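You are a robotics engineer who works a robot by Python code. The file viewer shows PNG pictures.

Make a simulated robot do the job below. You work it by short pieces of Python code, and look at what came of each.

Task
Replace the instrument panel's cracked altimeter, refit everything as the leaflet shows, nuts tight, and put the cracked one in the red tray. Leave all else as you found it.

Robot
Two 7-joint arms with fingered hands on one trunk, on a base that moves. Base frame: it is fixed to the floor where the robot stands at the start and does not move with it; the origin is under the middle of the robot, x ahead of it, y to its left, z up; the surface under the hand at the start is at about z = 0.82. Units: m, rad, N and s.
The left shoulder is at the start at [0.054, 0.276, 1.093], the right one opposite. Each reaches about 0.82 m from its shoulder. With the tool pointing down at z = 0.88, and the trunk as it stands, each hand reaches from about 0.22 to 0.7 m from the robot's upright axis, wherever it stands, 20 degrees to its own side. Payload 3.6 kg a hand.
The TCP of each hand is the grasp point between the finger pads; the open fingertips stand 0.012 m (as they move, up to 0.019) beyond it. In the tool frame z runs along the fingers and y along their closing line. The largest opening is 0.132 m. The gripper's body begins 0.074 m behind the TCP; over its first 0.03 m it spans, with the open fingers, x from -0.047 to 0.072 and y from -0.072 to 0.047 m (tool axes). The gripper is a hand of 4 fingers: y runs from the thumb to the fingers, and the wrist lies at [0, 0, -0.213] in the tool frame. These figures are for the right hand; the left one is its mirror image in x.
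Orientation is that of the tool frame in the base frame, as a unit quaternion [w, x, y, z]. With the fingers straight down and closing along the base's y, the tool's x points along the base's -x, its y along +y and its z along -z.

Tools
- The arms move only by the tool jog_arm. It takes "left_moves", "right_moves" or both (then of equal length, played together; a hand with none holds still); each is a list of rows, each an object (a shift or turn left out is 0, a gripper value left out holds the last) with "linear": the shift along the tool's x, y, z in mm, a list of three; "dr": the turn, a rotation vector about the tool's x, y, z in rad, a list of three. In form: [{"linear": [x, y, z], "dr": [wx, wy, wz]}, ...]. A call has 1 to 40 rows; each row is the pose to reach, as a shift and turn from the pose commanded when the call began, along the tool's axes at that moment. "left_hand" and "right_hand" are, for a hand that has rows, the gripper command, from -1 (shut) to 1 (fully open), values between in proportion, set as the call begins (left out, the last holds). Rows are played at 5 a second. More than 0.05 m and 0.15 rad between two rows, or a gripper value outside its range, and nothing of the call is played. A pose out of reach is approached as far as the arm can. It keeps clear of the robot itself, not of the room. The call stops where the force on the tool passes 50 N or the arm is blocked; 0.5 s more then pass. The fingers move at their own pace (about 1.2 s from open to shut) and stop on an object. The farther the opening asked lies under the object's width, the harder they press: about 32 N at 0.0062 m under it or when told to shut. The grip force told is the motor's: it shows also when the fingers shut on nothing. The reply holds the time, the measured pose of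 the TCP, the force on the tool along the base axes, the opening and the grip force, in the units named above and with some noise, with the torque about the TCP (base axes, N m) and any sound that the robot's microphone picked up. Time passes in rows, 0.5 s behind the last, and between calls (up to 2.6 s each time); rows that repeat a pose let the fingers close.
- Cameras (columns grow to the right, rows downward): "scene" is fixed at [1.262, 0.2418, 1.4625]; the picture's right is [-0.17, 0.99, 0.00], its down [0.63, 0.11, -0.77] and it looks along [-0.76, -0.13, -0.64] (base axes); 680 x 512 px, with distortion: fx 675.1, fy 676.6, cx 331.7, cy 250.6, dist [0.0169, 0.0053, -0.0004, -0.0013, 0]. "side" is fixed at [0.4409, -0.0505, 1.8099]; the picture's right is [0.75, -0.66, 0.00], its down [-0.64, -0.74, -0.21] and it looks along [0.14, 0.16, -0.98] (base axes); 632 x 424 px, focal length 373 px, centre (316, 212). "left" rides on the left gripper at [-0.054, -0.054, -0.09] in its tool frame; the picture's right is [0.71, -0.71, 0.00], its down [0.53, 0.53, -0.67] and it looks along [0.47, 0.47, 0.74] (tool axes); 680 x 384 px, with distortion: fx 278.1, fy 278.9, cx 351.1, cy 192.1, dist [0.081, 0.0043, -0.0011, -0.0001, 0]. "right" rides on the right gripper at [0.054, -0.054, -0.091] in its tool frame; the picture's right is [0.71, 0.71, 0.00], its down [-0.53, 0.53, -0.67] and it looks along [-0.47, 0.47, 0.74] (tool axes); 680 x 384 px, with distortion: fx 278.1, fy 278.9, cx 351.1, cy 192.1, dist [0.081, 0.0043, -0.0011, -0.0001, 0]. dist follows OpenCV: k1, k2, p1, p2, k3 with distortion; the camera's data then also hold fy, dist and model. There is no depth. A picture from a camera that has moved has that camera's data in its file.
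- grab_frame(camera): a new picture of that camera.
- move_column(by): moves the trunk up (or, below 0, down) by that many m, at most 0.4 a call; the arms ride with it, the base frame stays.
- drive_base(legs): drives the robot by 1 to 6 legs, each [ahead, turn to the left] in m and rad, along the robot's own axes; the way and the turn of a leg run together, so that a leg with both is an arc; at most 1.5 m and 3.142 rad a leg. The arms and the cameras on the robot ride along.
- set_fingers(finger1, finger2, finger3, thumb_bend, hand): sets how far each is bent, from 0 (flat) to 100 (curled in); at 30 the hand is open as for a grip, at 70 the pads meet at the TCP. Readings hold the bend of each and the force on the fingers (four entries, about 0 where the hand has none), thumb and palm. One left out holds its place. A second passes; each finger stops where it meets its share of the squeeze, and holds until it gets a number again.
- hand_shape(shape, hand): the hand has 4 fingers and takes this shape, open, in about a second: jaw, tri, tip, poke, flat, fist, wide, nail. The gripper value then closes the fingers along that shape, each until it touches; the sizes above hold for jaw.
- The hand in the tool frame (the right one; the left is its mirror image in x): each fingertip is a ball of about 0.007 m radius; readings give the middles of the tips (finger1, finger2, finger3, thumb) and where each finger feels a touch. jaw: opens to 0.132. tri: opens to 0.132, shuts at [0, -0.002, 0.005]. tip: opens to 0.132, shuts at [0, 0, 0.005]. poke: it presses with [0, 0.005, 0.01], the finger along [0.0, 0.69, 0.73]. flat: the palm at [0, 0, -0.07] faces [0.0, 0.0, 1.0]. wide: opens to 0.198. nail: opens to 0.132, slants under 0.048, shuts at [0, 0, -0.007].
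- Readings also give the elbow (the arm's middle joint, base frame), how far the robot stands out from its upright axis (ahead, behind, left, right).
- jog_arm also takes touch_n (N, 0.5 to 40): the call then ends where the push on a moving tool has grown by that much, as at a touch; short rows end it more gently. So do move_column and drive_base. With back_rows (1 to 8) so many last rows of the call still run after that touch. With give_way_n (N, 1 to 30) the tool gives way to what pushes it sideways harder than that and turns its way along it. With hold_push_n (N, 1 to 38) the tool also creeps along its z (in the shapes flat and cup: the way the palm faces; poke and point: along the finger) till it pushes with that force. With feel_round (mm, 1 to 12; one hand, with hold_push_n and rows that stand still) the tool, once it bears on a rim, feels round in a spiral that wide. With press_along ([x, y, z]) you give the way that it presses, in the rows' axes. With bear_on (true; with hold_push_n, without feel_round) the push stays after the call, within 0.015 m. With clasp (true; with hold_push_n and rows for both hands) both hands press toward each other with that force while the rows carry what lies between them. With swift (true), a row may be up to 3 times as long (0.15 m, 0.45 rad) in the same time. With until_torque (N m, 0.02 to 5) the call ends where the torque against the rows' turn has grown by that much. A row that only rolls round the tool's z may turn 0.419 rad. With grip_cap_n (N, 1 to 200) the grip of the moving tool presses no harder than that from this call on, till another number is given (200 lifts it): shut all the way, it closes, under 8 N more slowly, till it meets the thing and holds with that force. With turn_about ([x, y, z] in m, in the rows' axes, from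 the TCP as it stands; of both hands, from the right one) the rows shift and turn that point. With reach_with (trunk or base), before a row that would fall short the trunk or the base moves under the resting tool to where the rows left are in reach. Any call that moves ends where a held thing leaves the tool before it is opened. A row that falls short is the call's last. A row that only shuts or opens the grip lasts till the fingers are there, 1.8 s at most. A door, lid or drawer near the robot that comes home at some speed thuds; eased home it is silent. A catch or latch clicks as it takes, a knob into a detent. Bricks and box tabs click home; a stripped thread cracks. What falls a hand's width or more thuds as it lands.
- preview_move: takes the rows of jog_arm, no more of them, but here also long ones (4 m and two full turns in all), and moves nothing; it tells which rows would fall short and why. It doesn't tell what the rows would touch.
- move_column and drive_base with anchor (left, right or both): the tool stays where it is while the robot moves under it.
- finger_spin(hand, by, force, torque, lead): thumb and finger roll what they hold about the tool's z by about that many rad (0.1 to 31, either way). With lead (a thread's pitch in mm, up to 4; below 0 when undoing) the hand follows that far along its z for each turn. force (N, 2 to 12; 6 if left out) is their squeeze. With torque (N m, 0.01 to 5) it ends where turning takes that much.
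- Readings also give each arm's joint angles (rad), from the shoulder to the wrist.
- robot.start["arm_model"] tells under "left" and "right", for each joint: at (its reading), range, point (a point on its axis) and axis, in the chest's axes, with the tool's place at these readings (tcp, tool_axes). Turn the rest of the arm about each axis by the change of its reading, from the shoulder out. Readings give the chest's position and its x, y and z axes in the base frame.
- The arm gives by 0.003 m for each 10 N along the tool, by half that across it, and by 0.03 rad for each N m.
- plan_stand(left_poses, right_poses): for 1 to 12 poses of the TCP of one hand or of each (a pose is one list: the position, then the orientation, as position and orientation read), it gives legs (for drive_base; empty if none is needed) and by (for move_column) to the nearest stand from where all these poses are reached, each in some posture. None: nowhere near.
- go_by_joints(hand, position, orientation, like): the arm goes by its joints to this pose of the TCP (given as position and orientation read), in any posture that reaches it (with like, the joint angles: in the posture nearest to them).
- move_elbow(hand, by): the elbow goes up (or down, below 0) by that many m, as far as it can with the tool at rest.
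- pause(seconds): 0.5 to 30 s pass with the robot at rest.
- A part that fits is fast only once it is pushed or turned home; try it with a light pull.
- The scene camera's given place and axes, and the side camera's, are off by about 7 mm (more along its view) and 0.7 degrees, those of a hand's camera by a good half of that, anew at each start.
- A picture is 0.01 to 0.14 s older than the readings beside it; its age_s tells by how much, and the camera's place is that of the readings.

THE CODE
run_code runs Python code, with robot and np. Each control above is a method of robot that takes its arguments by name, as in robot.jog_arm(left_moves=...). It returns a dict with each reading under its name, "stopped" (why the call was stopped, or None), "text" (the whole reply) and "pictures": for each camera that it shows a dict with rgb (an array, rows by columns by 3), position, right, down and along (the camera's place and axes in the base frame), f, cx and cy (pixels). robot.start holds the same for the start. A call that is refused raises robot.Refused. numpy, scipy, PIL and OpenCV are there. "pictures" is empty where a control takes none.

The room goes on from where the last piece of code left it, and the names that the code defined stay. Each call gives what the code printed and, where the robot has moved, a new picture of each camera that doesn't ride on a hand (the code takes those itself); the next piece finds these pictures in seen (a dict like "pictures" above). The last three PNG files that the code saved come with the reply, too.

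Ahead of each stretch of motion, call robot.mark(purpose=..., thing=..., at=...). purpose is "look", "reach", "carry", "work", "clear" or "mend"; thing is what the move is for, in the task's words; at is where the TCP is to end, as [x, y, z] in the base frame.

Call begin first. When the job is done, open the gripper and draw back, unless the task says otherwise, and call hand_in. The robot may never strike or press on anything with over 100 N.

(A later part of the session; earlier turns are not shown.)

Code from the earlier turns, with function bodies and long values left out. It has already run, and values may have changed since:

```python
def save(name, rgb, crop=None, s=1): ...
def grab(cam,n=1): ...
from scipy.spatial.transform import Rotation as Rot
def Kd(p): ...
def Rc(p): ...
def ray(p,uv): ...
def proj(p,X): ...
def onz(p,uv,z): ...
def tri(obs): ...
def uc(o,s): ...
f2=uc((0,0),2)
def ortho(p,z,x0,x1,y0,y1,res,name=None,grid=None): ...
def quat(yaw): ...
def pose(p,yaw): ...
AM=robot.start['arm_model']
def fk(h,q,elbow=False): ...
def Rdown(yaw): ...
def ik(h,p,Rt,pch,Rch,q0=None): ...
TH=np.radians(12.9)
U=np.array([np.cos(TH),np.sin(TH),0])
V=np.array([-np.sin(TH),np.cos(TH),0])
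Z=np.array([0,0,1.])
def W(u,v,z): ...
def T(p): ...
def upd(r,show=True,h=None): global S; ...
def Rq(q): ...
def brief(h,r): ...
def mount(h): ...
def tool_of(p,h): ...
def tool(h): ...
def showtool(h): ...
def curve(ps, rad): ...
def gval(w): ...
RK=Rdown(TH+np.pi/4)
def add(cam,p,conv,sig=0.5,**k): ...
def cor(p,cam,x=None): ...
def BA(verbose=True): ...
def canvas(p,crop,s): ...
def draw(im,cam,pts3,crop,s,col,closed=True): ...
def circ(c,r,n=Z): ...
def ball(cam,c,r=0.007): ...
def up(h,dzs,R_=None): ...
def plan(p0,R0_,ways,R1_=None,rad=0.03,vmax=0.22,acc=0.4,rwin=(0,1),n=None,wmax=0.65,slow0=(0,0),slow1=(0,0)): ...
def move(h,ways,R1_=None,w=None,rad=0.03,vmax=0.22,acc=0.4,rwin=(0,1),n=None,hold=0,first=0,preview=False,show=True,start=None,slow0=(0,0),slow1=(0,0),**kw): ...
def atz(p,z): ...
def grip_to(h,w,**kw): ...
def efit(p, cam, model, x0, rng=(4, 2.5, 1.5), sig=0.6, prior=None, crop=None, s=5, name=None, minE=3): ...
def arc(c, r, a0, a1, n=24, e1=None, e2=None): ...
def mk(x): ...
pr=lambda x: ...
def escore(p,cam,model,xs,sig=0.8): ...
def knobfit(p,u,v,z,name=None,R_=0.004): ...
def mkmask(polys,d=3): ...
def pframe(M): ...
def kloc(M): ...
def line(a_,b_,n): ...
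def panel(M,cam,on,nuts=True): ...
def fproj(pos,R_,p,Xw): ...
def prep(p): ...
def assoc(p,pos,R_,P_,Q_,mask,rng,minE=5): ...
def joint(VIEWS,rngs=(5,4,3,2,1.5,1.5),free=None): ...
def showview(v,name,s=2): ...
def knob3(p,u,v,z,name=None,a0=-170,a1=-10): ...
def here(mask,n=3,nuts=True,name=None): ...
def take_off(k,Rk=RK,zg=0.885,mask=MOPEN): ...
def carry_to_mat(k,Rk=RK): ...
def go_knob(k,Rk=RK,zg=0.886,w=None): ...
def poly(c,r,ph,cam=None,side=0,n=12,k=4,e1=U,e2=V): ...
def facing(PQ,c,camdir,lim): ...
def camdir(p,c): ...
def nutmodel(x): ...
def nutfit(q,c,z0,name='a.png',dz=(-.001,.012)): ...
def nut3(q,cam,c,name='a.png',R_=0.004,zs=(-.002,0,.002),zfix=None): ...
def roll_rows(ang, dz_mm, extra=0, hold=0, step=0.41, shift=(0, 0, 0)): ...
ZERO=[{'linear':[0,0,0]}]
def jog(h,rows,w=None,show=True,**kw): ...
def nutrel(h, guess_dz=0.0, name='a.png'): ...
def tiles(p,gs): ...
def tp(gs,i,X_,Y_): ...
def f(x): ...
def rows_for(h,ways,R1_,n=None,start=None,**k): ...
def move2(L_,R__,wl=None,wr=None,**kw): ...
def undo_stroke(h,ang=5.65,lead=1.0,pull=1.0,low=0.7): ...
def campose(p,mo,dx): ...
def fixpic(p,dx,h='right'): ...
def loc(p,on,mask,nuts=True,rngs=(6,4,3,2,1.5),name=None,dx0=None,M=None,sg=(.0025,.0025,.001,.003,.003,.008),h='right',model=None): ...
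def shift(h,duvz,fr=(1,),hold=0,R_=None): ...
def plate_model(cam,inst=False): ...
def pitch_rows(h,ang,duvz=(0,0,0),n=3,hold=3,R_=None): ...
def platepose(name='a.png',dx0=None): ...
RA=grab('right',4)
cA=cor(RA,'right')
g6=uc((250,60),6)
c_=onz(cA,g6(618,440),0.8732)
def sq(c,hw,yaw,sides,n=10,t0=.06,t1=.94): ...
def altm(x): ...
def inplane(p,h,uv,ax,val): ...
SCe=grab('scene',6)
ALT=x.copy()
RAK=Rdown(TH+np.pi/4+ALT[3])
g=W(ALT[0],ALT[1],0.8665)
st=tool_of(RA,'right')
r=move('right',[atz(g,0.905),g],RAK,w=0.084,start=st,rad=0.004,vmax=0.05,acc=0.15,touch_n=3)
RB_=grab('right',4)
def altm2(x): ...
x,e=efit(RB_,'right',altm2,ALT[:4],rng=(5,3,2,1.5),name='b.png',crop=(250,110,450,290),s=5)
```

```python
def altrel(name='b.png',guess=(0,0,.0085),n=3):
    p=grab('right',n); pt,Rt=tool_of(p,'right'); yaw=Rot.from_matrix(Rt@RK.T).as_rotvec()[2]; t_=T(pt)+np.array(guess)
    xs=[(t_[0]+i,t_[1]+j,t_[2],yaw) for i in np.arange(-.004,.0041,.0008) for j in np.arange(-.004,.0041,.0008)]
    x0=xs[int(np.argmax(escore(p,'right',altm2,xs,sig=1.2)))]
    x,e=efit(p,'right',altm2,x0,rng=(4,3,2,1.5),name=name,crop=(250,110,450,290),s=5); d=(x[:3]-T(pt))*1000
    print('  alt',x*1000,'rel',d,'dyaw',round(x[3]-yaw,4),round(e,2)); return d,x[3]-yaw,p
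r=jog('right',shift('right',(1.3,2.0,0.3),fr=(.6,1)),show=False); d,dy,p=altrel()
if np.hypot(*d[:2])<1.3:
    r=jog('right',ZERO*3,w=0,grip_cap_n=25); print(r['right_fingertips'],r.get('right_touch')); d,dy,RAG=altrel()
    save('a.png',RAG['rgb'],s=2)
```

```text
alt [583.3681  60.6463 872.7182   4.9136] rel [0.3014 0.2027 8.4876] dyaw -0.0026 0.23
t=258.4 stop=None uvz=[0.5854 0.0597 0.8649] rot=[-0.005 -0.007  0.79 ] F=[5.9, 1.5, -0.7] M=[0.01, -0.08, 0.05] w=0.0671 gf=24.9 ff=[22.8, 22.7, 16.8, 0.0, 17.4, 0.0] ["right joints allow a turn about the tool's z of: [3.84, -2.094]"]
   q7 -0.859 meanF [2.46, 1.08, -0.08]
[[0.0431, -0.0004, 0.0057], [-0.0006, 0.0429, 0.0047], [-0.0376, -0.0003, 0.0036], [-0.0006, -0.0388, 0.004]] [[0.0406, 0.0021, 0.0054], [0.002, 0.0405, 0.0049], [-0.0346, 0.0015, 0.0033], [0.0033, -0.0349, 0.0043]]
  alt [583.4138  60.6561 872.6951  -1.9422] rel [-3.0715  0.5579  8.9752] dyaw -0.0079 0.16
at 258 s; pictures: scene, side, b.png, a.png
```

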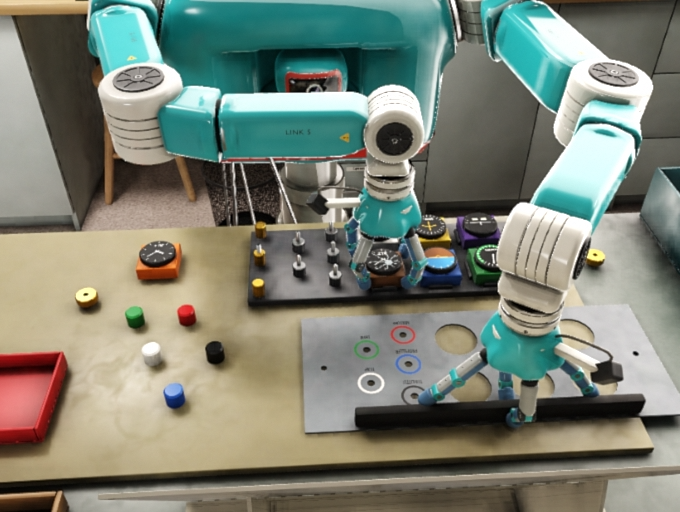

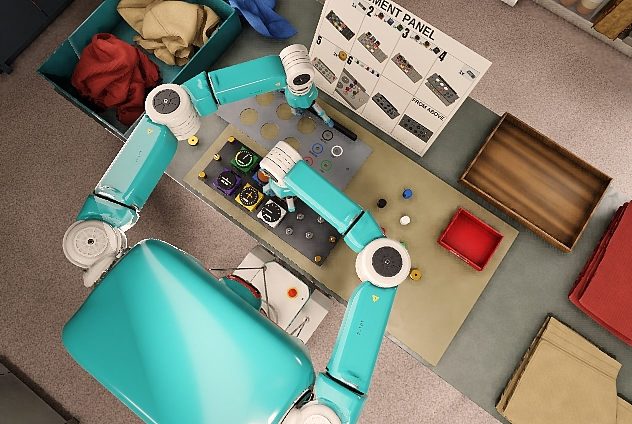

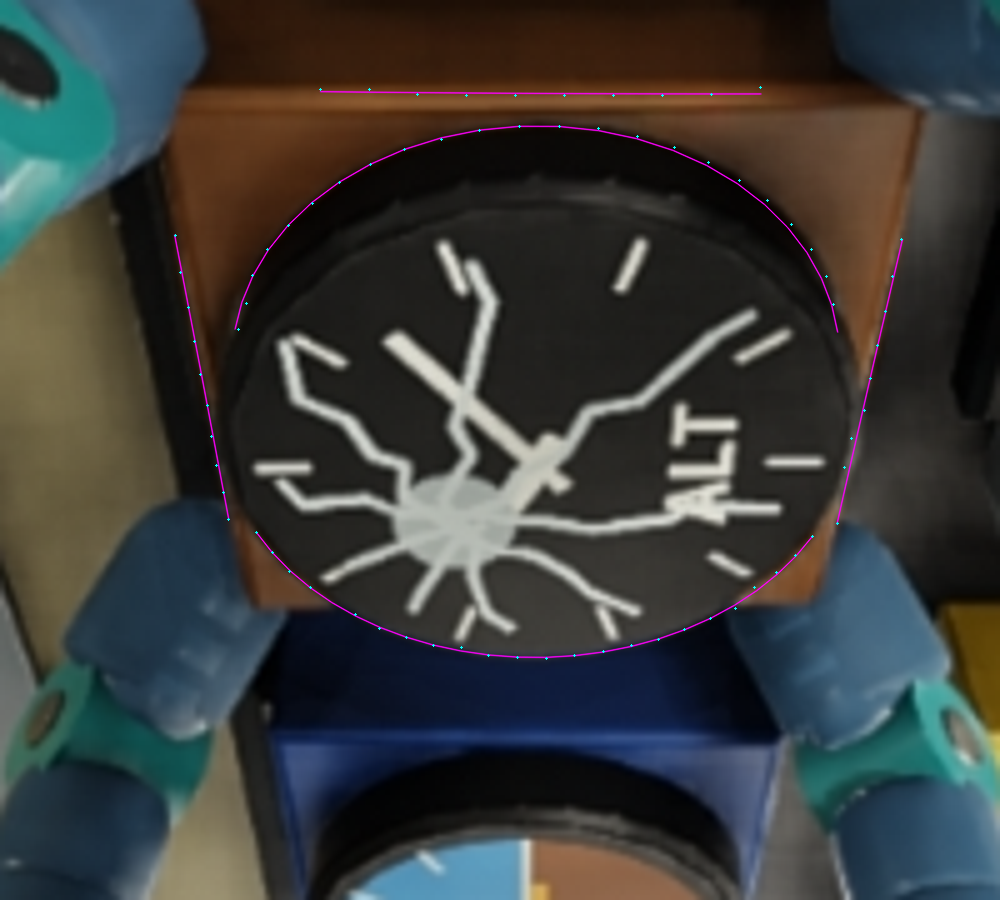

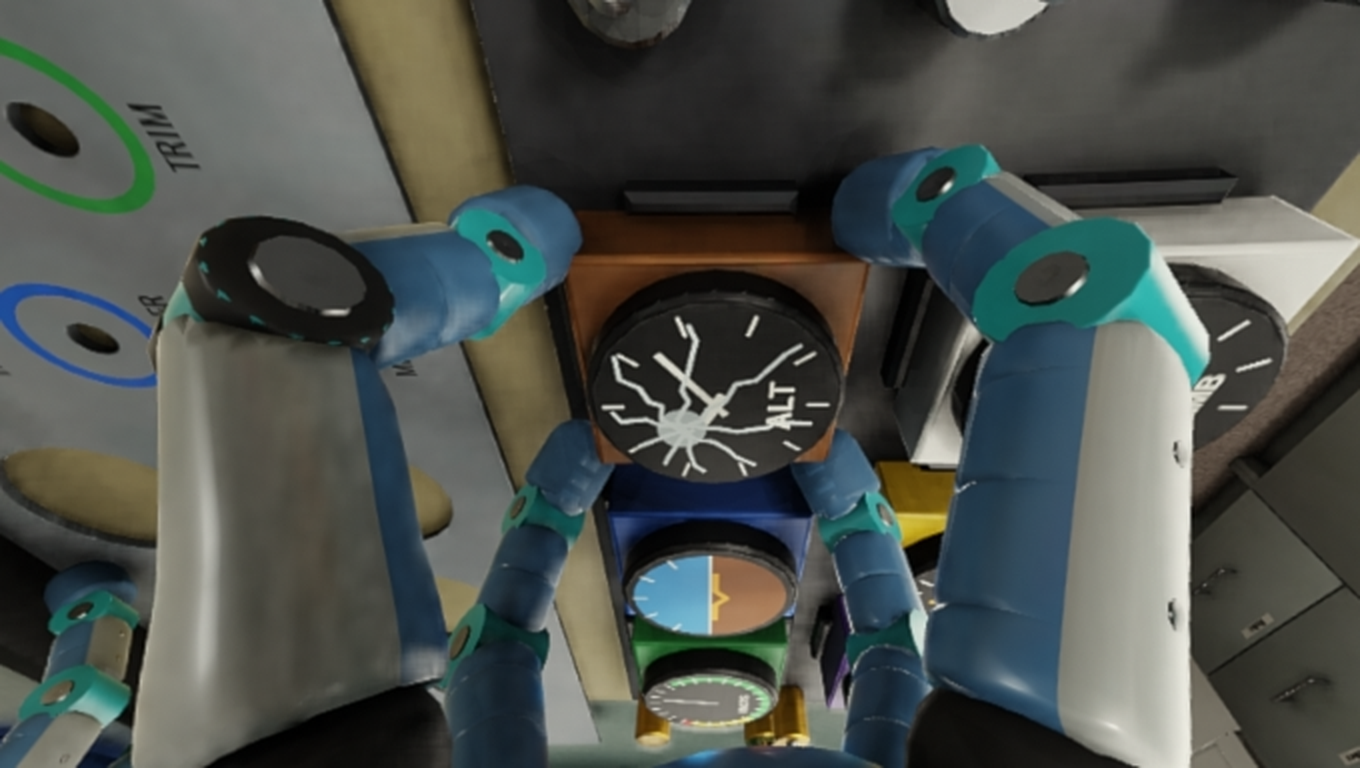

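```python
robot.mark(purpose='mend',thing='cracked altimeter',at=list(W(0.5835,0.0606,0.867)))
jog('right',ZERO,w=0.084,show=False); d,dy,p=altrel()
pt,Rt=tool_of(p,'right'); cA_=pt+W(*d)/1000; RA90=Rdown(TH+np.pi/2+0.003)
r=move('right',[atz(cA_,0.893)],None,start=(pt,Rt),vmax=0.07,acc=0.25)
r=move('right',[atz(cA_,0.893),atz(cA_,0.881)],RA90,w=0.055,rad=0,rwin=(0,0.75),n=9,wmax=0.74,slow0=(0.002,0.002))
RC=grab('right',4); save('a.png',RC['rgb'],s=2); print(r['right_fingertips'])
```

```text
alt [583.6015  60.1986 872.2589   6.7448] rel [-2.4957  0.4594  8.2509] dyaw 0.0005 0.23
t=261.5 stop=None uvz=[0.5822 0.0599 0.8936] rot=[-0.003  0.004  0.79 ] F=[0.5, 0.5, 0.5] M=[0.01, 0.02, -0.01] w=0.0849 gf=0.1 ff=[0.0, 0.0, 0.1, 0.1, 0.0, 0.0] ["right joints allow a turn about the tool's z of: [3.84, -2.094]"]
right true uvz [0.581  0.0614 0.8947] rot [0.0018 0.003  0.7897]
t=263.7 stop=None uvz=[0.5847 0.06   0.8802] rot=[-0.002 -0.     1.574] F=[-0.1, 0.2, 0.7] M=[0.0, -0.03, 0.01] w=0.0535 gf=0.1 ff=[0.0, 0.0, 0.1, 0.1, 0.1, 0.0] ["right joints allow a turn about the tool's z of: [4.712, -1.222]"]
right true uvz [0.5843 0.0586 0.8801] rot [-0.0025  0.0004  1.5755]
[[0.0345, 0.0001, 0.0048], [-0.0002, 0.0337, 0.0052], [-0.0341, 0.0, 0.0047], [-0.0001, -0.0343, 0.0057]]
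at 264 s; pictures: scene, side, b.png, a.png
```

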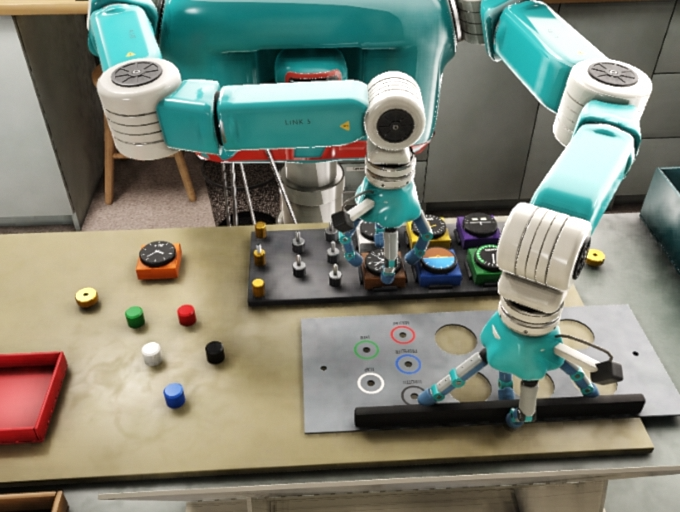

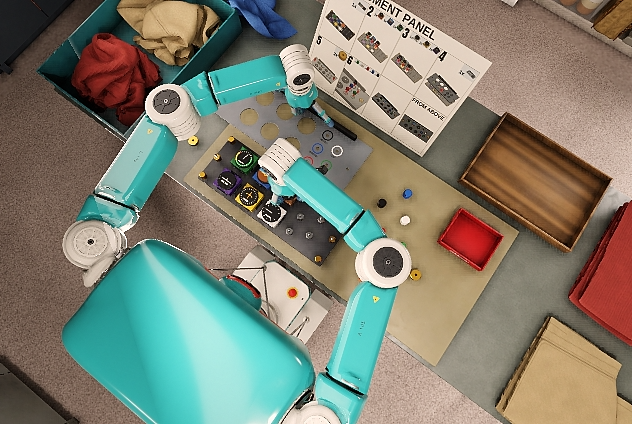

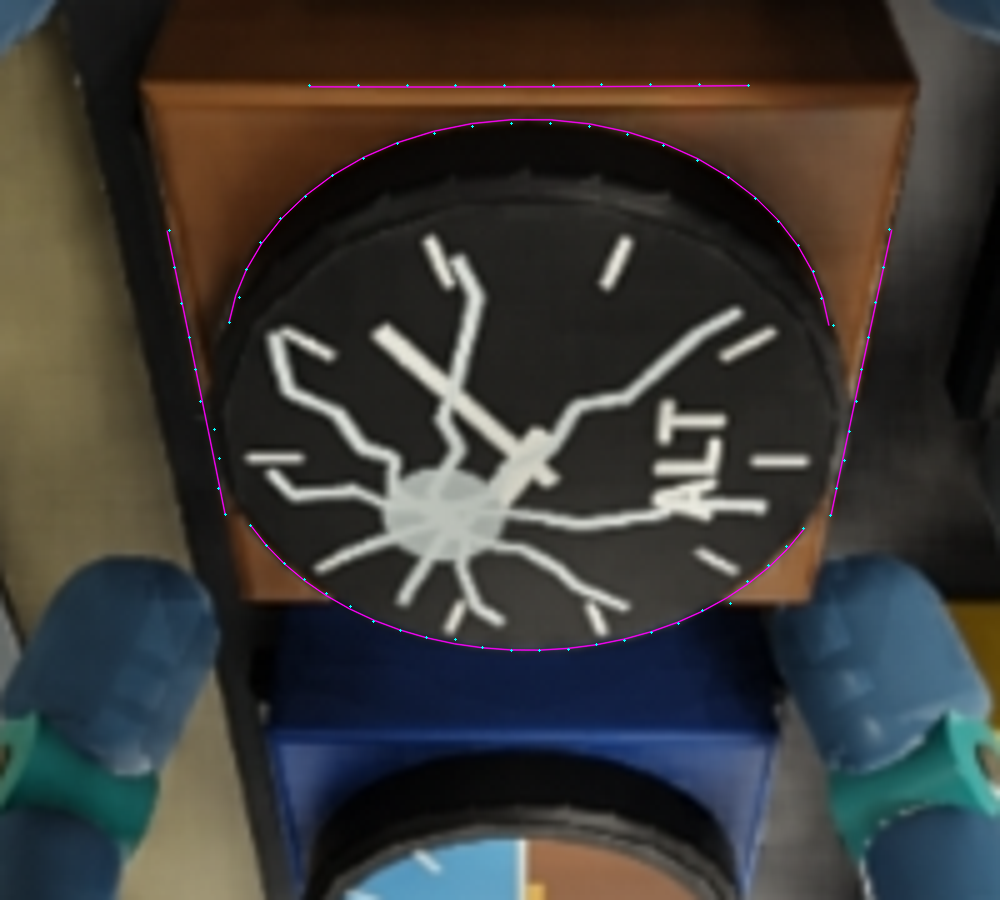

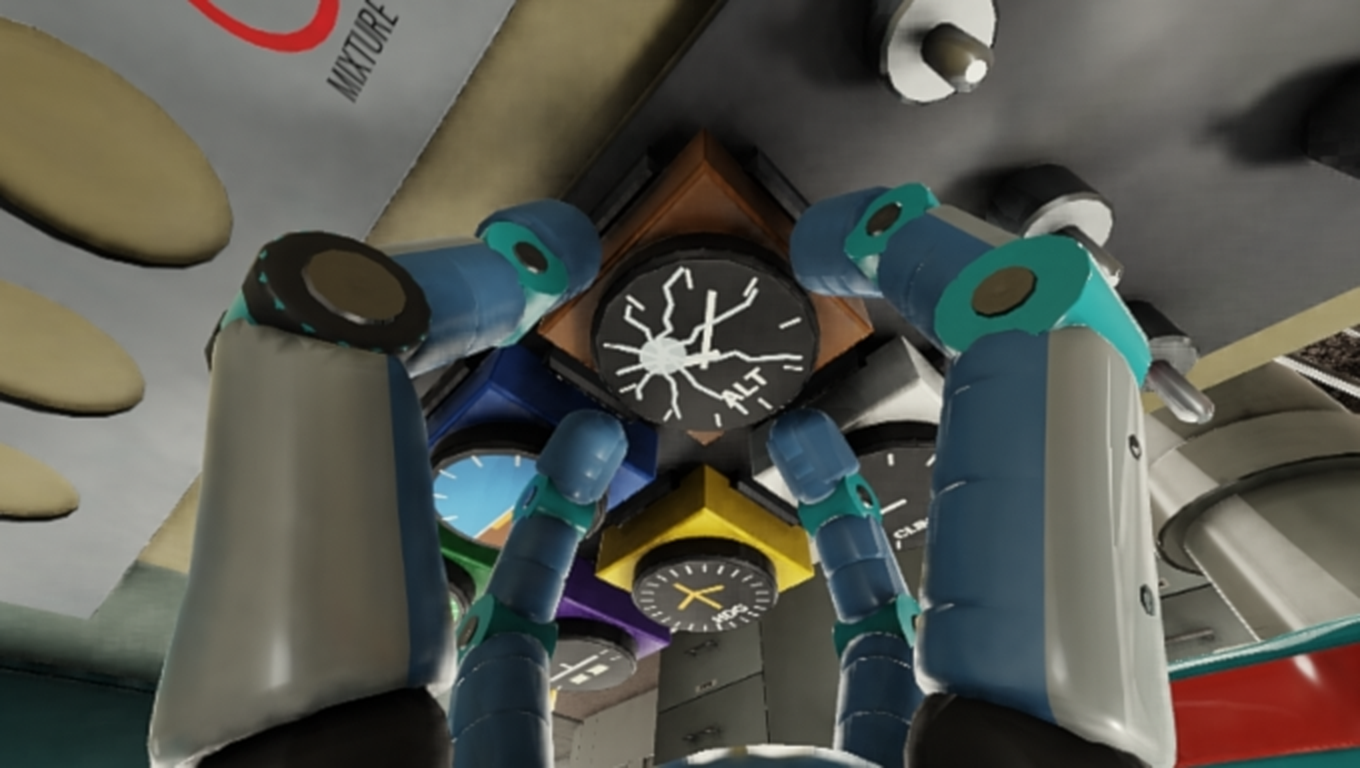

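```python
def altm3(x):
    c=W(*x[:3]); hw,dh,rb=.0271,.00815,.0246; cb=c-Z*dh; a0=np.degrees(x[3])
    return sq(cb,hw,x[3],[0],8,.03,.3)+sq(cb,hw,x[3],[3],8,.7,.97)+sq(cb,hw,x[3],[1],8,.03,.27)+sq(cb,hw,x[3],[2],8,.73,.97)+sq(cb,hw,x[3],[0],3,.88,.97)+sq(cb,hw,x[3],[3],3,.03,.12)+[arc(cb+Z*.0003,rb,a0-90,a0,18),arc(c,rb-.0005,a0+75,a0+120,8),arc(c,rb-.0005,a0+150,a0+195,8)]
def altrel(name='b.png',guess=(0,0,.006),n=3,p=None,R_=.004):
    p=p or grab('right',n); pt,Rt=tool_of(p,'right'); yaw=Rot.from_matrix(Rt@Rdown(TH+np.pi/2).T).as_rotvec()[2]; t_=T(pt)+np.array(guess)
    xs=[(t_[0]+i,t_[1]+j,t_[2],yaw) for i in np.arange(-R_,R_+1e-4,.0008) for j in np.arange(-R_,R_+1e-4,.0008)]
    x0=xs[int(np.argmax(escore(p,'right',altm3,xs,sig=1.2)))]
    x,e=efit(p,'right',altm3,x0,rng=(4,3,2,1.5),name=name,crop=(250,60,450,260),s=5); d=(x[:3]-T(pt))*1000
    print('  alt',x*1000,'rel',d,'dyaw',round(x[3]-yaw,4),round(e,2)); return d,x[3]-yaw,p
d,dy,_=altrel(guess=(0,0,-.0075),p=RC)
```

```text
alt [581.9106  58.7562 872.3582   7.2108] rel [-2.406   0.1767 -7.7786] dyaw 0.0025 0.14
at 264 s; pictures: b.png
```

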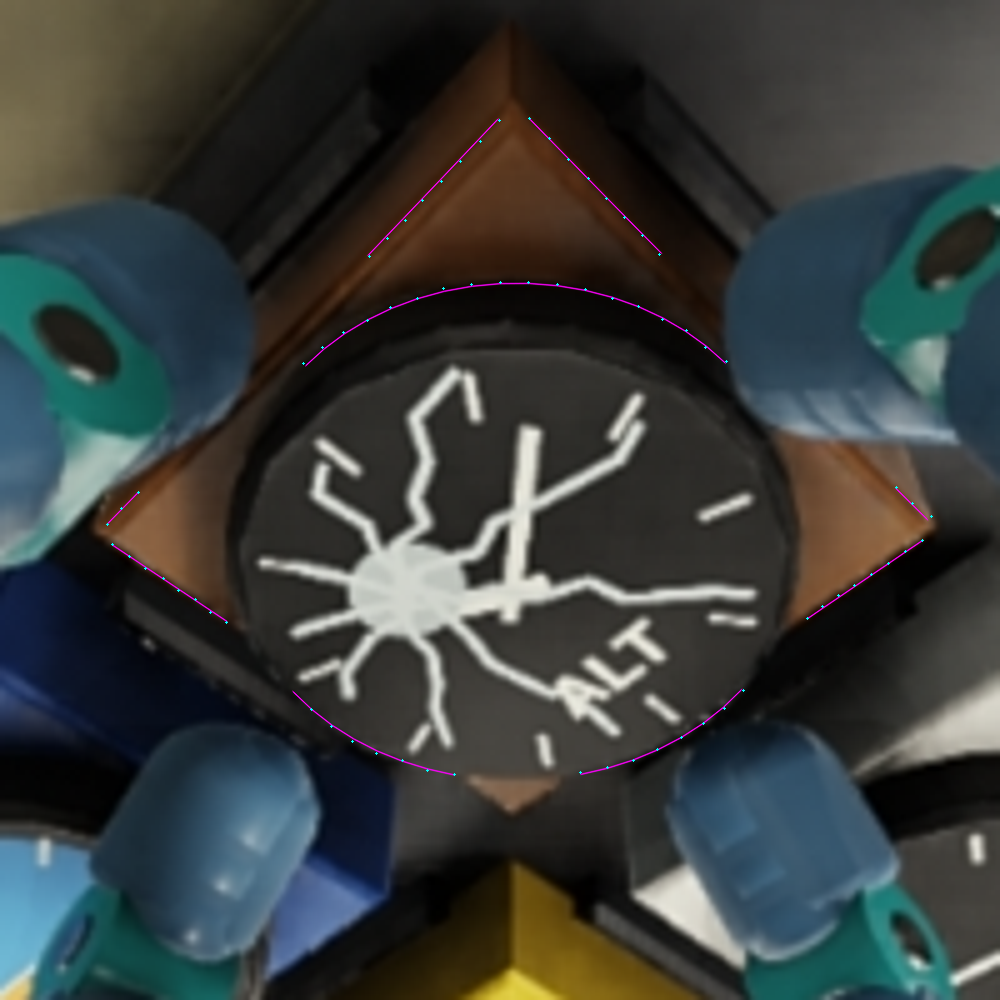

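```python
r=jog('right',shift('right',(-2.2,0.1,0),fr=(.6,1)),show=False); d,dy,p=altrel(guess=(0,0,-.0075))
if np.hypot(*d[:2])<1.0:
    dz=d[2]-6.0
    r=jog('right',shift('right',(d[0]*.7,d[1]*.7,dz),fr=np.arange(1,8)/7),touch_n=3); print(r.get('right_touch'))
    d,dy,RD=altrel(); save('a.png',RD['rgb'],s=2)
```

```text
alt [581.2015  59.8727 872.032   10.0478] rel [ 0.0828 -0.2766 -7.8601] dyaw 0.0068 0.26
t=266.6 stop=stopped in row 7 (right hand): the force on the tool changed by as much as was asked; the commanded pose now lies on the row's line, as far along as the tool got uvz=[0.5833 0.0591 0.8702] rot=[-0.002 -0.     1.574] F=[0.9, -0.9, 2.2] M=[0.01, 0.03, 0.04] w=0.0536 gf=0.1 ff=[0.0, 0.7, 0.6, 0.0, 0.0, 0.1] ["right joints allow a turn about the tool's z of: [4.712, -1.222]", "stopped in row 7 (right hand): the force on the tool changed by as much as was asked; the commanded pose now lies on the row's line, as far along as the tool got"]
   q7 -1.634 meanF None
[None, [0.0002, 0.0509, -0.0035], [-0.051, 0.0004, -0.0028], None]
  alt [586.1934  59.0337 875.9311  -7.9387] rel [ 3.3465 -0.117   7.1388] dyaw -0.0118 0.3
at 267 s; pictures: scene, side, b.png, a.png
```

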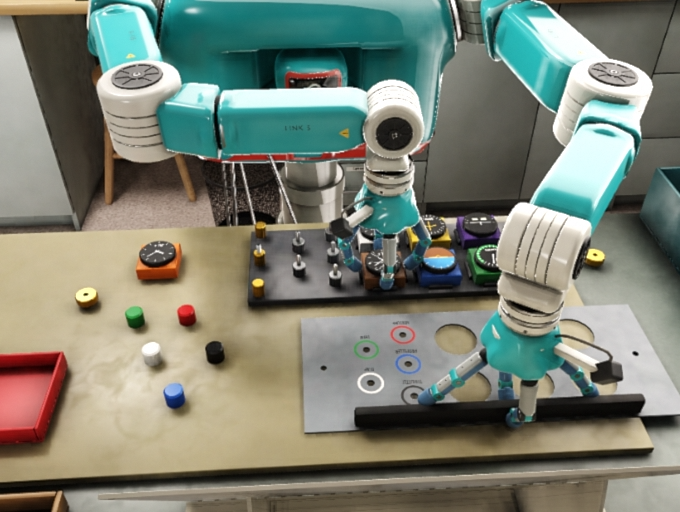

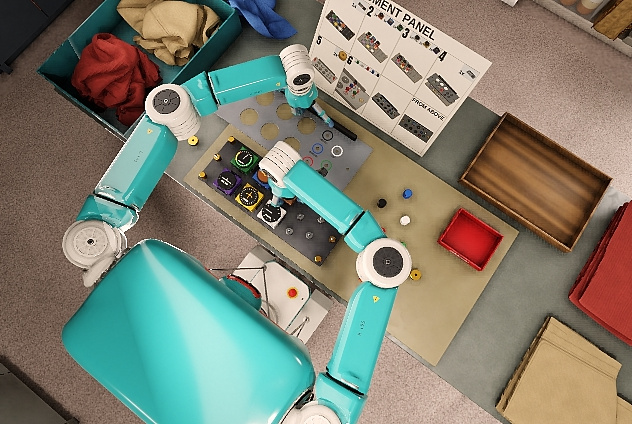

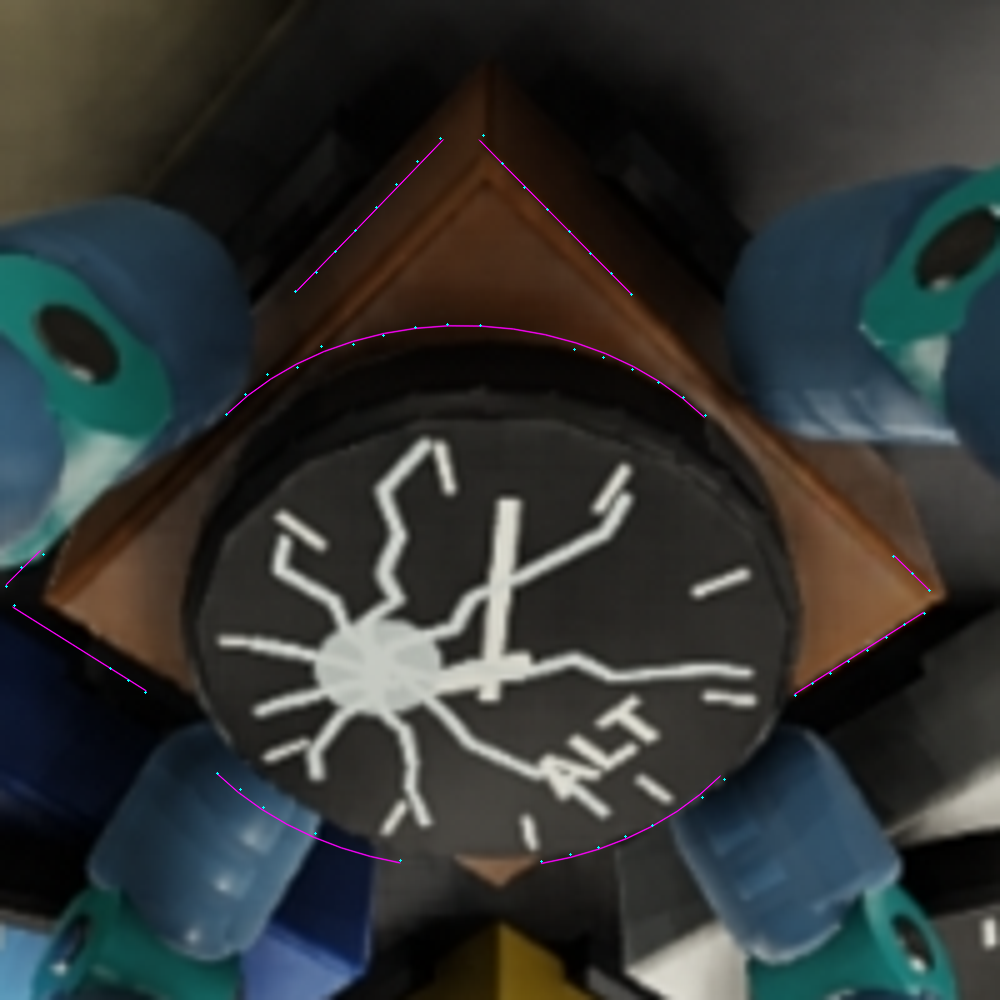

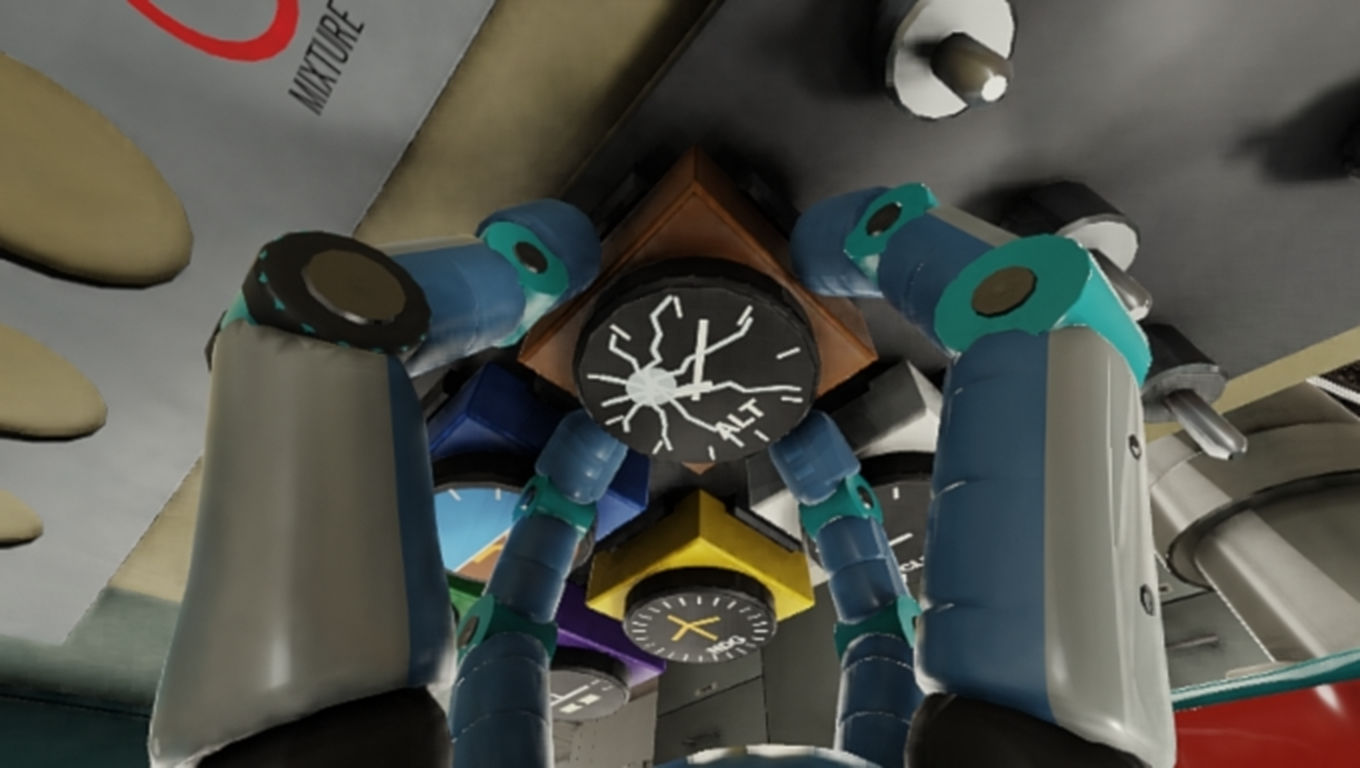

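```python
d,dy,_=altrel(guess=(0,0,.003),p=RD,R_=.0024)
r=jog('right',shift('right',(d[0]*.7,d[1]*.7,-2.8),fr=(0,0.3,.65,1)),w=0.0485,touch_n=5); print(r['right_fingertips'],r.get('right_touch'))
d,dy,RD=altrel(guess=(0,0,.005),R_=.0024,name='c.png')
```

```text
alt [582.1716  59.948  871.9044   8.3443] rel [-0.6752  0.7974  3.1121] dyaw 0.0045 0.18
t=268.3 stop=stopped in row 4 (right hand): the force on the tool changed by as much as was asked; the commanded pose now lies on the row's line, as far along as the tool got uvz=[0.582  0.0603 0.8701] rot=[-0.005  0.002  1.574] F=[1.8, -1.1, 2.6] M=[-0.03, 0.01, 0.0] w=0.0494 gf=9.8 ff=[7.1, 7.1, 6.7, 0.0, 7.5, 0.0] ["right joints allow a turn about the tool's z of: [4.712, -1.222]", "stopped in row 4 (right hand): the force on the tool changed by as much as was asked; the commanded pose now lies on the row's line, as far along as the tool got"]
   q7 -1.635 meanF None
[[0.0304, -0.0001, 0.0044], [-0.0003, 0.0309, 0.005], [-0.0311, 0.0001, 0.005], [0.0003, -0.0305, 0.0041]] [[0.027, -0.0001, 0.0074], [0.0, 0.0275, 0.0072], [-0.027, 0.0002, 0.0065], [0.0001, -0.0272, 0.0069]]
  alt [581.0842  61.7426 872.1258  -2.3787] rel [-0.7377  0.9757  2.503 ] dyaw -0.0083 0.14
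at 268 s; pictures: scene, side, b.png, c.png
```

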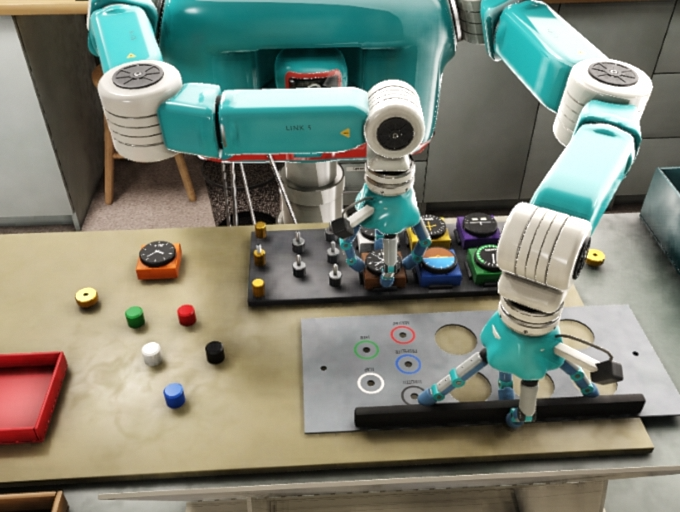

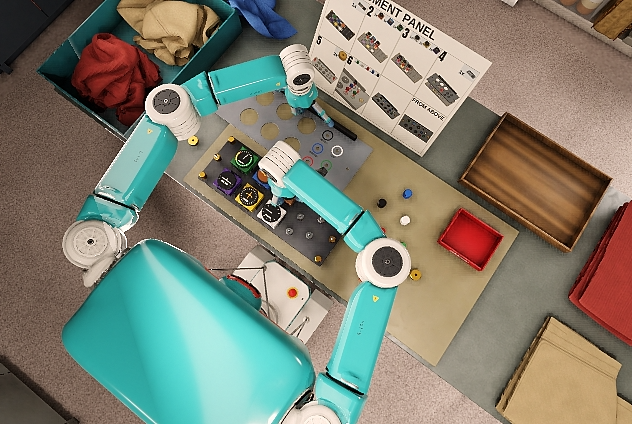

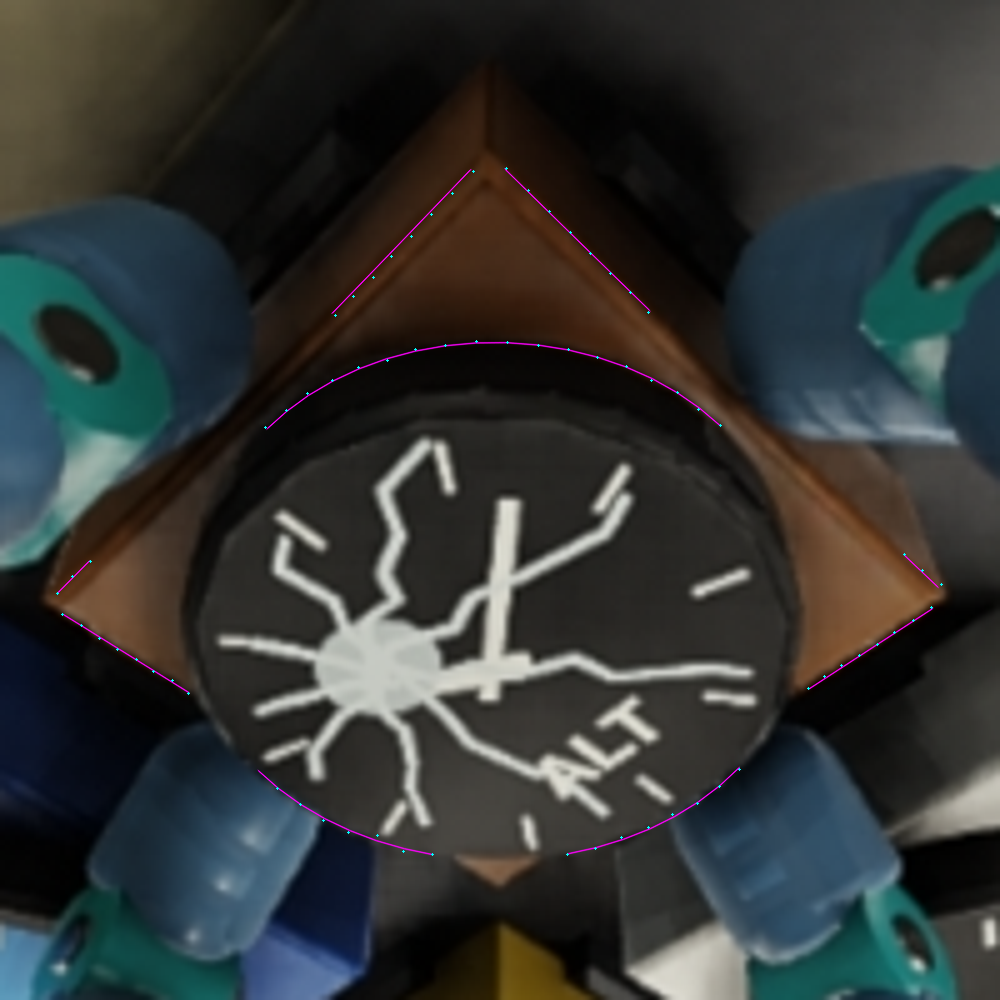

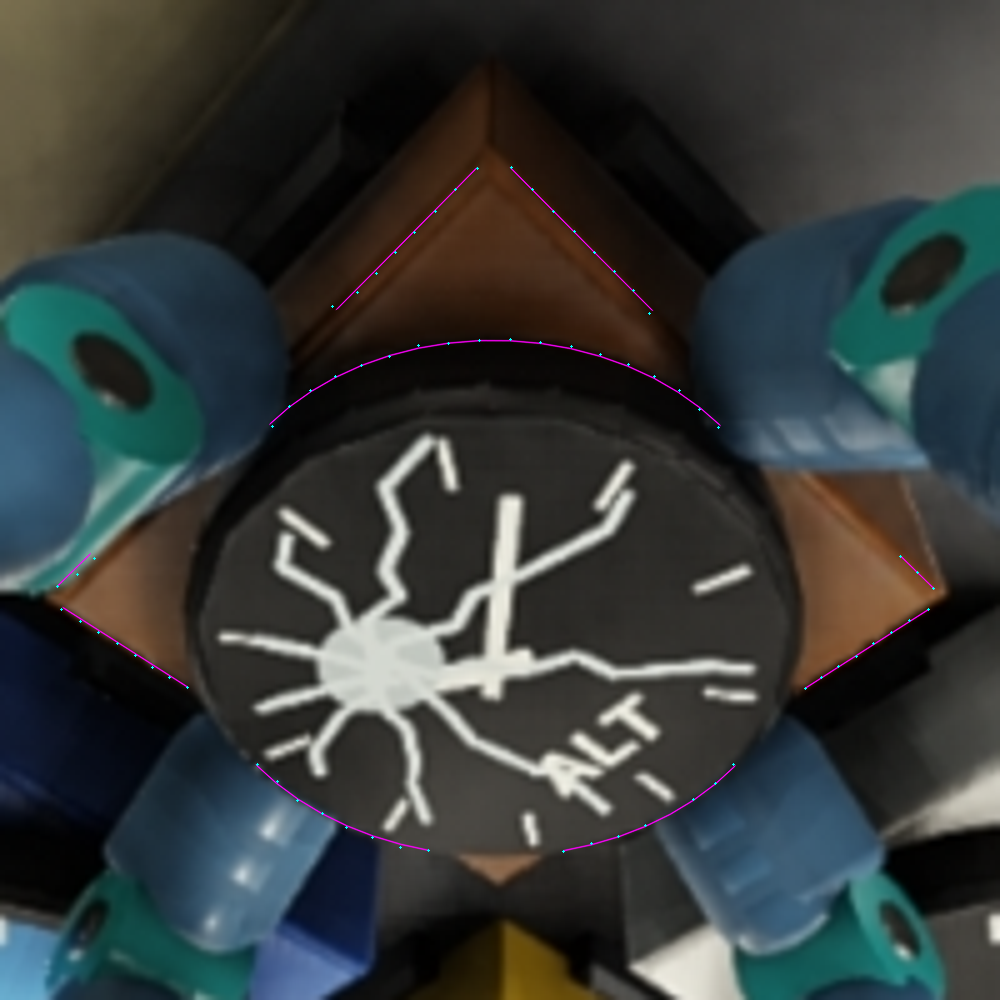

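```python
r=jog('right',ZERO+shift('right',(0,0,0.8),hold=1),w=0,grip_cap_n=200); print(r['right_fingertips'],r.get('right_touch'))
d,dy,RE=altrel(guess=(0,0,.002),R_=.0024,name='c.png')
robot.mark(purpose='work',thing='cracked altimeter',at=list(W(0.583,0.06,0.9)))
r=jog('right',up('right',[1,2,3,3,3])); print(r['right_fingertips'],r.get('right_touch'))
d,dy,RF=altrel(guess=(0,0,.002),R_=.0024,name='b.png')
```

```text
t=269.1 stop=None uvz=[0.5819 0.0604 0.8704] rot=[-0.002 -0.     1.574] F=[1.3, -0.9, 2.1] M=[-0.01, -0.02, -0.02] w=0.0499 gf=6.2 ff=[4.5, 4.8, 4.4, 0.1, 4.7, 0.1] ["right joints allow a turn about the tool's z of: [4.712, -1.222]"]
   q7 -1.635 meanF None
[[0.0304, -0.0001, 0.0044], [-0.0003, 0.0309, 0.005], [-0.0311, 0.0001, 0.005], [0.0003, -0.0305, 0.0041]] [[0.0269, -0.0003, 0.0068], [0.0001, 0.0266, 0.0072], [-0.027, 0.0003, 0.007], [-0.0006, -0.0276, 0.0068]]
  alt [581.1405  61.7564 872.249   -2.929 ] rel [-0.6399  0.9314  2.3673] dyaw -0.0088 0.2
t=270.2 stop=None uvz=[0.5841 0.058  0.8712] rot=[-0.002 -0.     1.574] F=[0.3, 0.0, -0.9] M=[-0.02, 0.04, 0.02] w=0.0507 gf=5.3 ff=[2.6, 2.7, 2.5, 0.1, 2.7, 0.1] ["right joints allow a turn about the tool's z of: [4.712, -1.222]"]
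   q7 -1.632 meanF [0.81, 0.27, -0.85]
[[0.0298, -0.001, 0.0051], [-0.0001, 0.0303, 0.0042], [-0.0297, -0.0003, 0.0039], [0.0, -0.0304, 0.0036]] [[0.0254, 0.0007, 0.0068], [0.0002, 0.0259, 0.0055], [-0.0264, -0.0006, 0.0059], [0.0004, -0.0251, 0.0073]]
  alt [583.0095  60.4649 873.2743  -6.0932] rel [0.0541 0.9612 1.0594] dyaw -0.0102 0.15
at 270 s; pictures: scene, side, c.png, b.png
```

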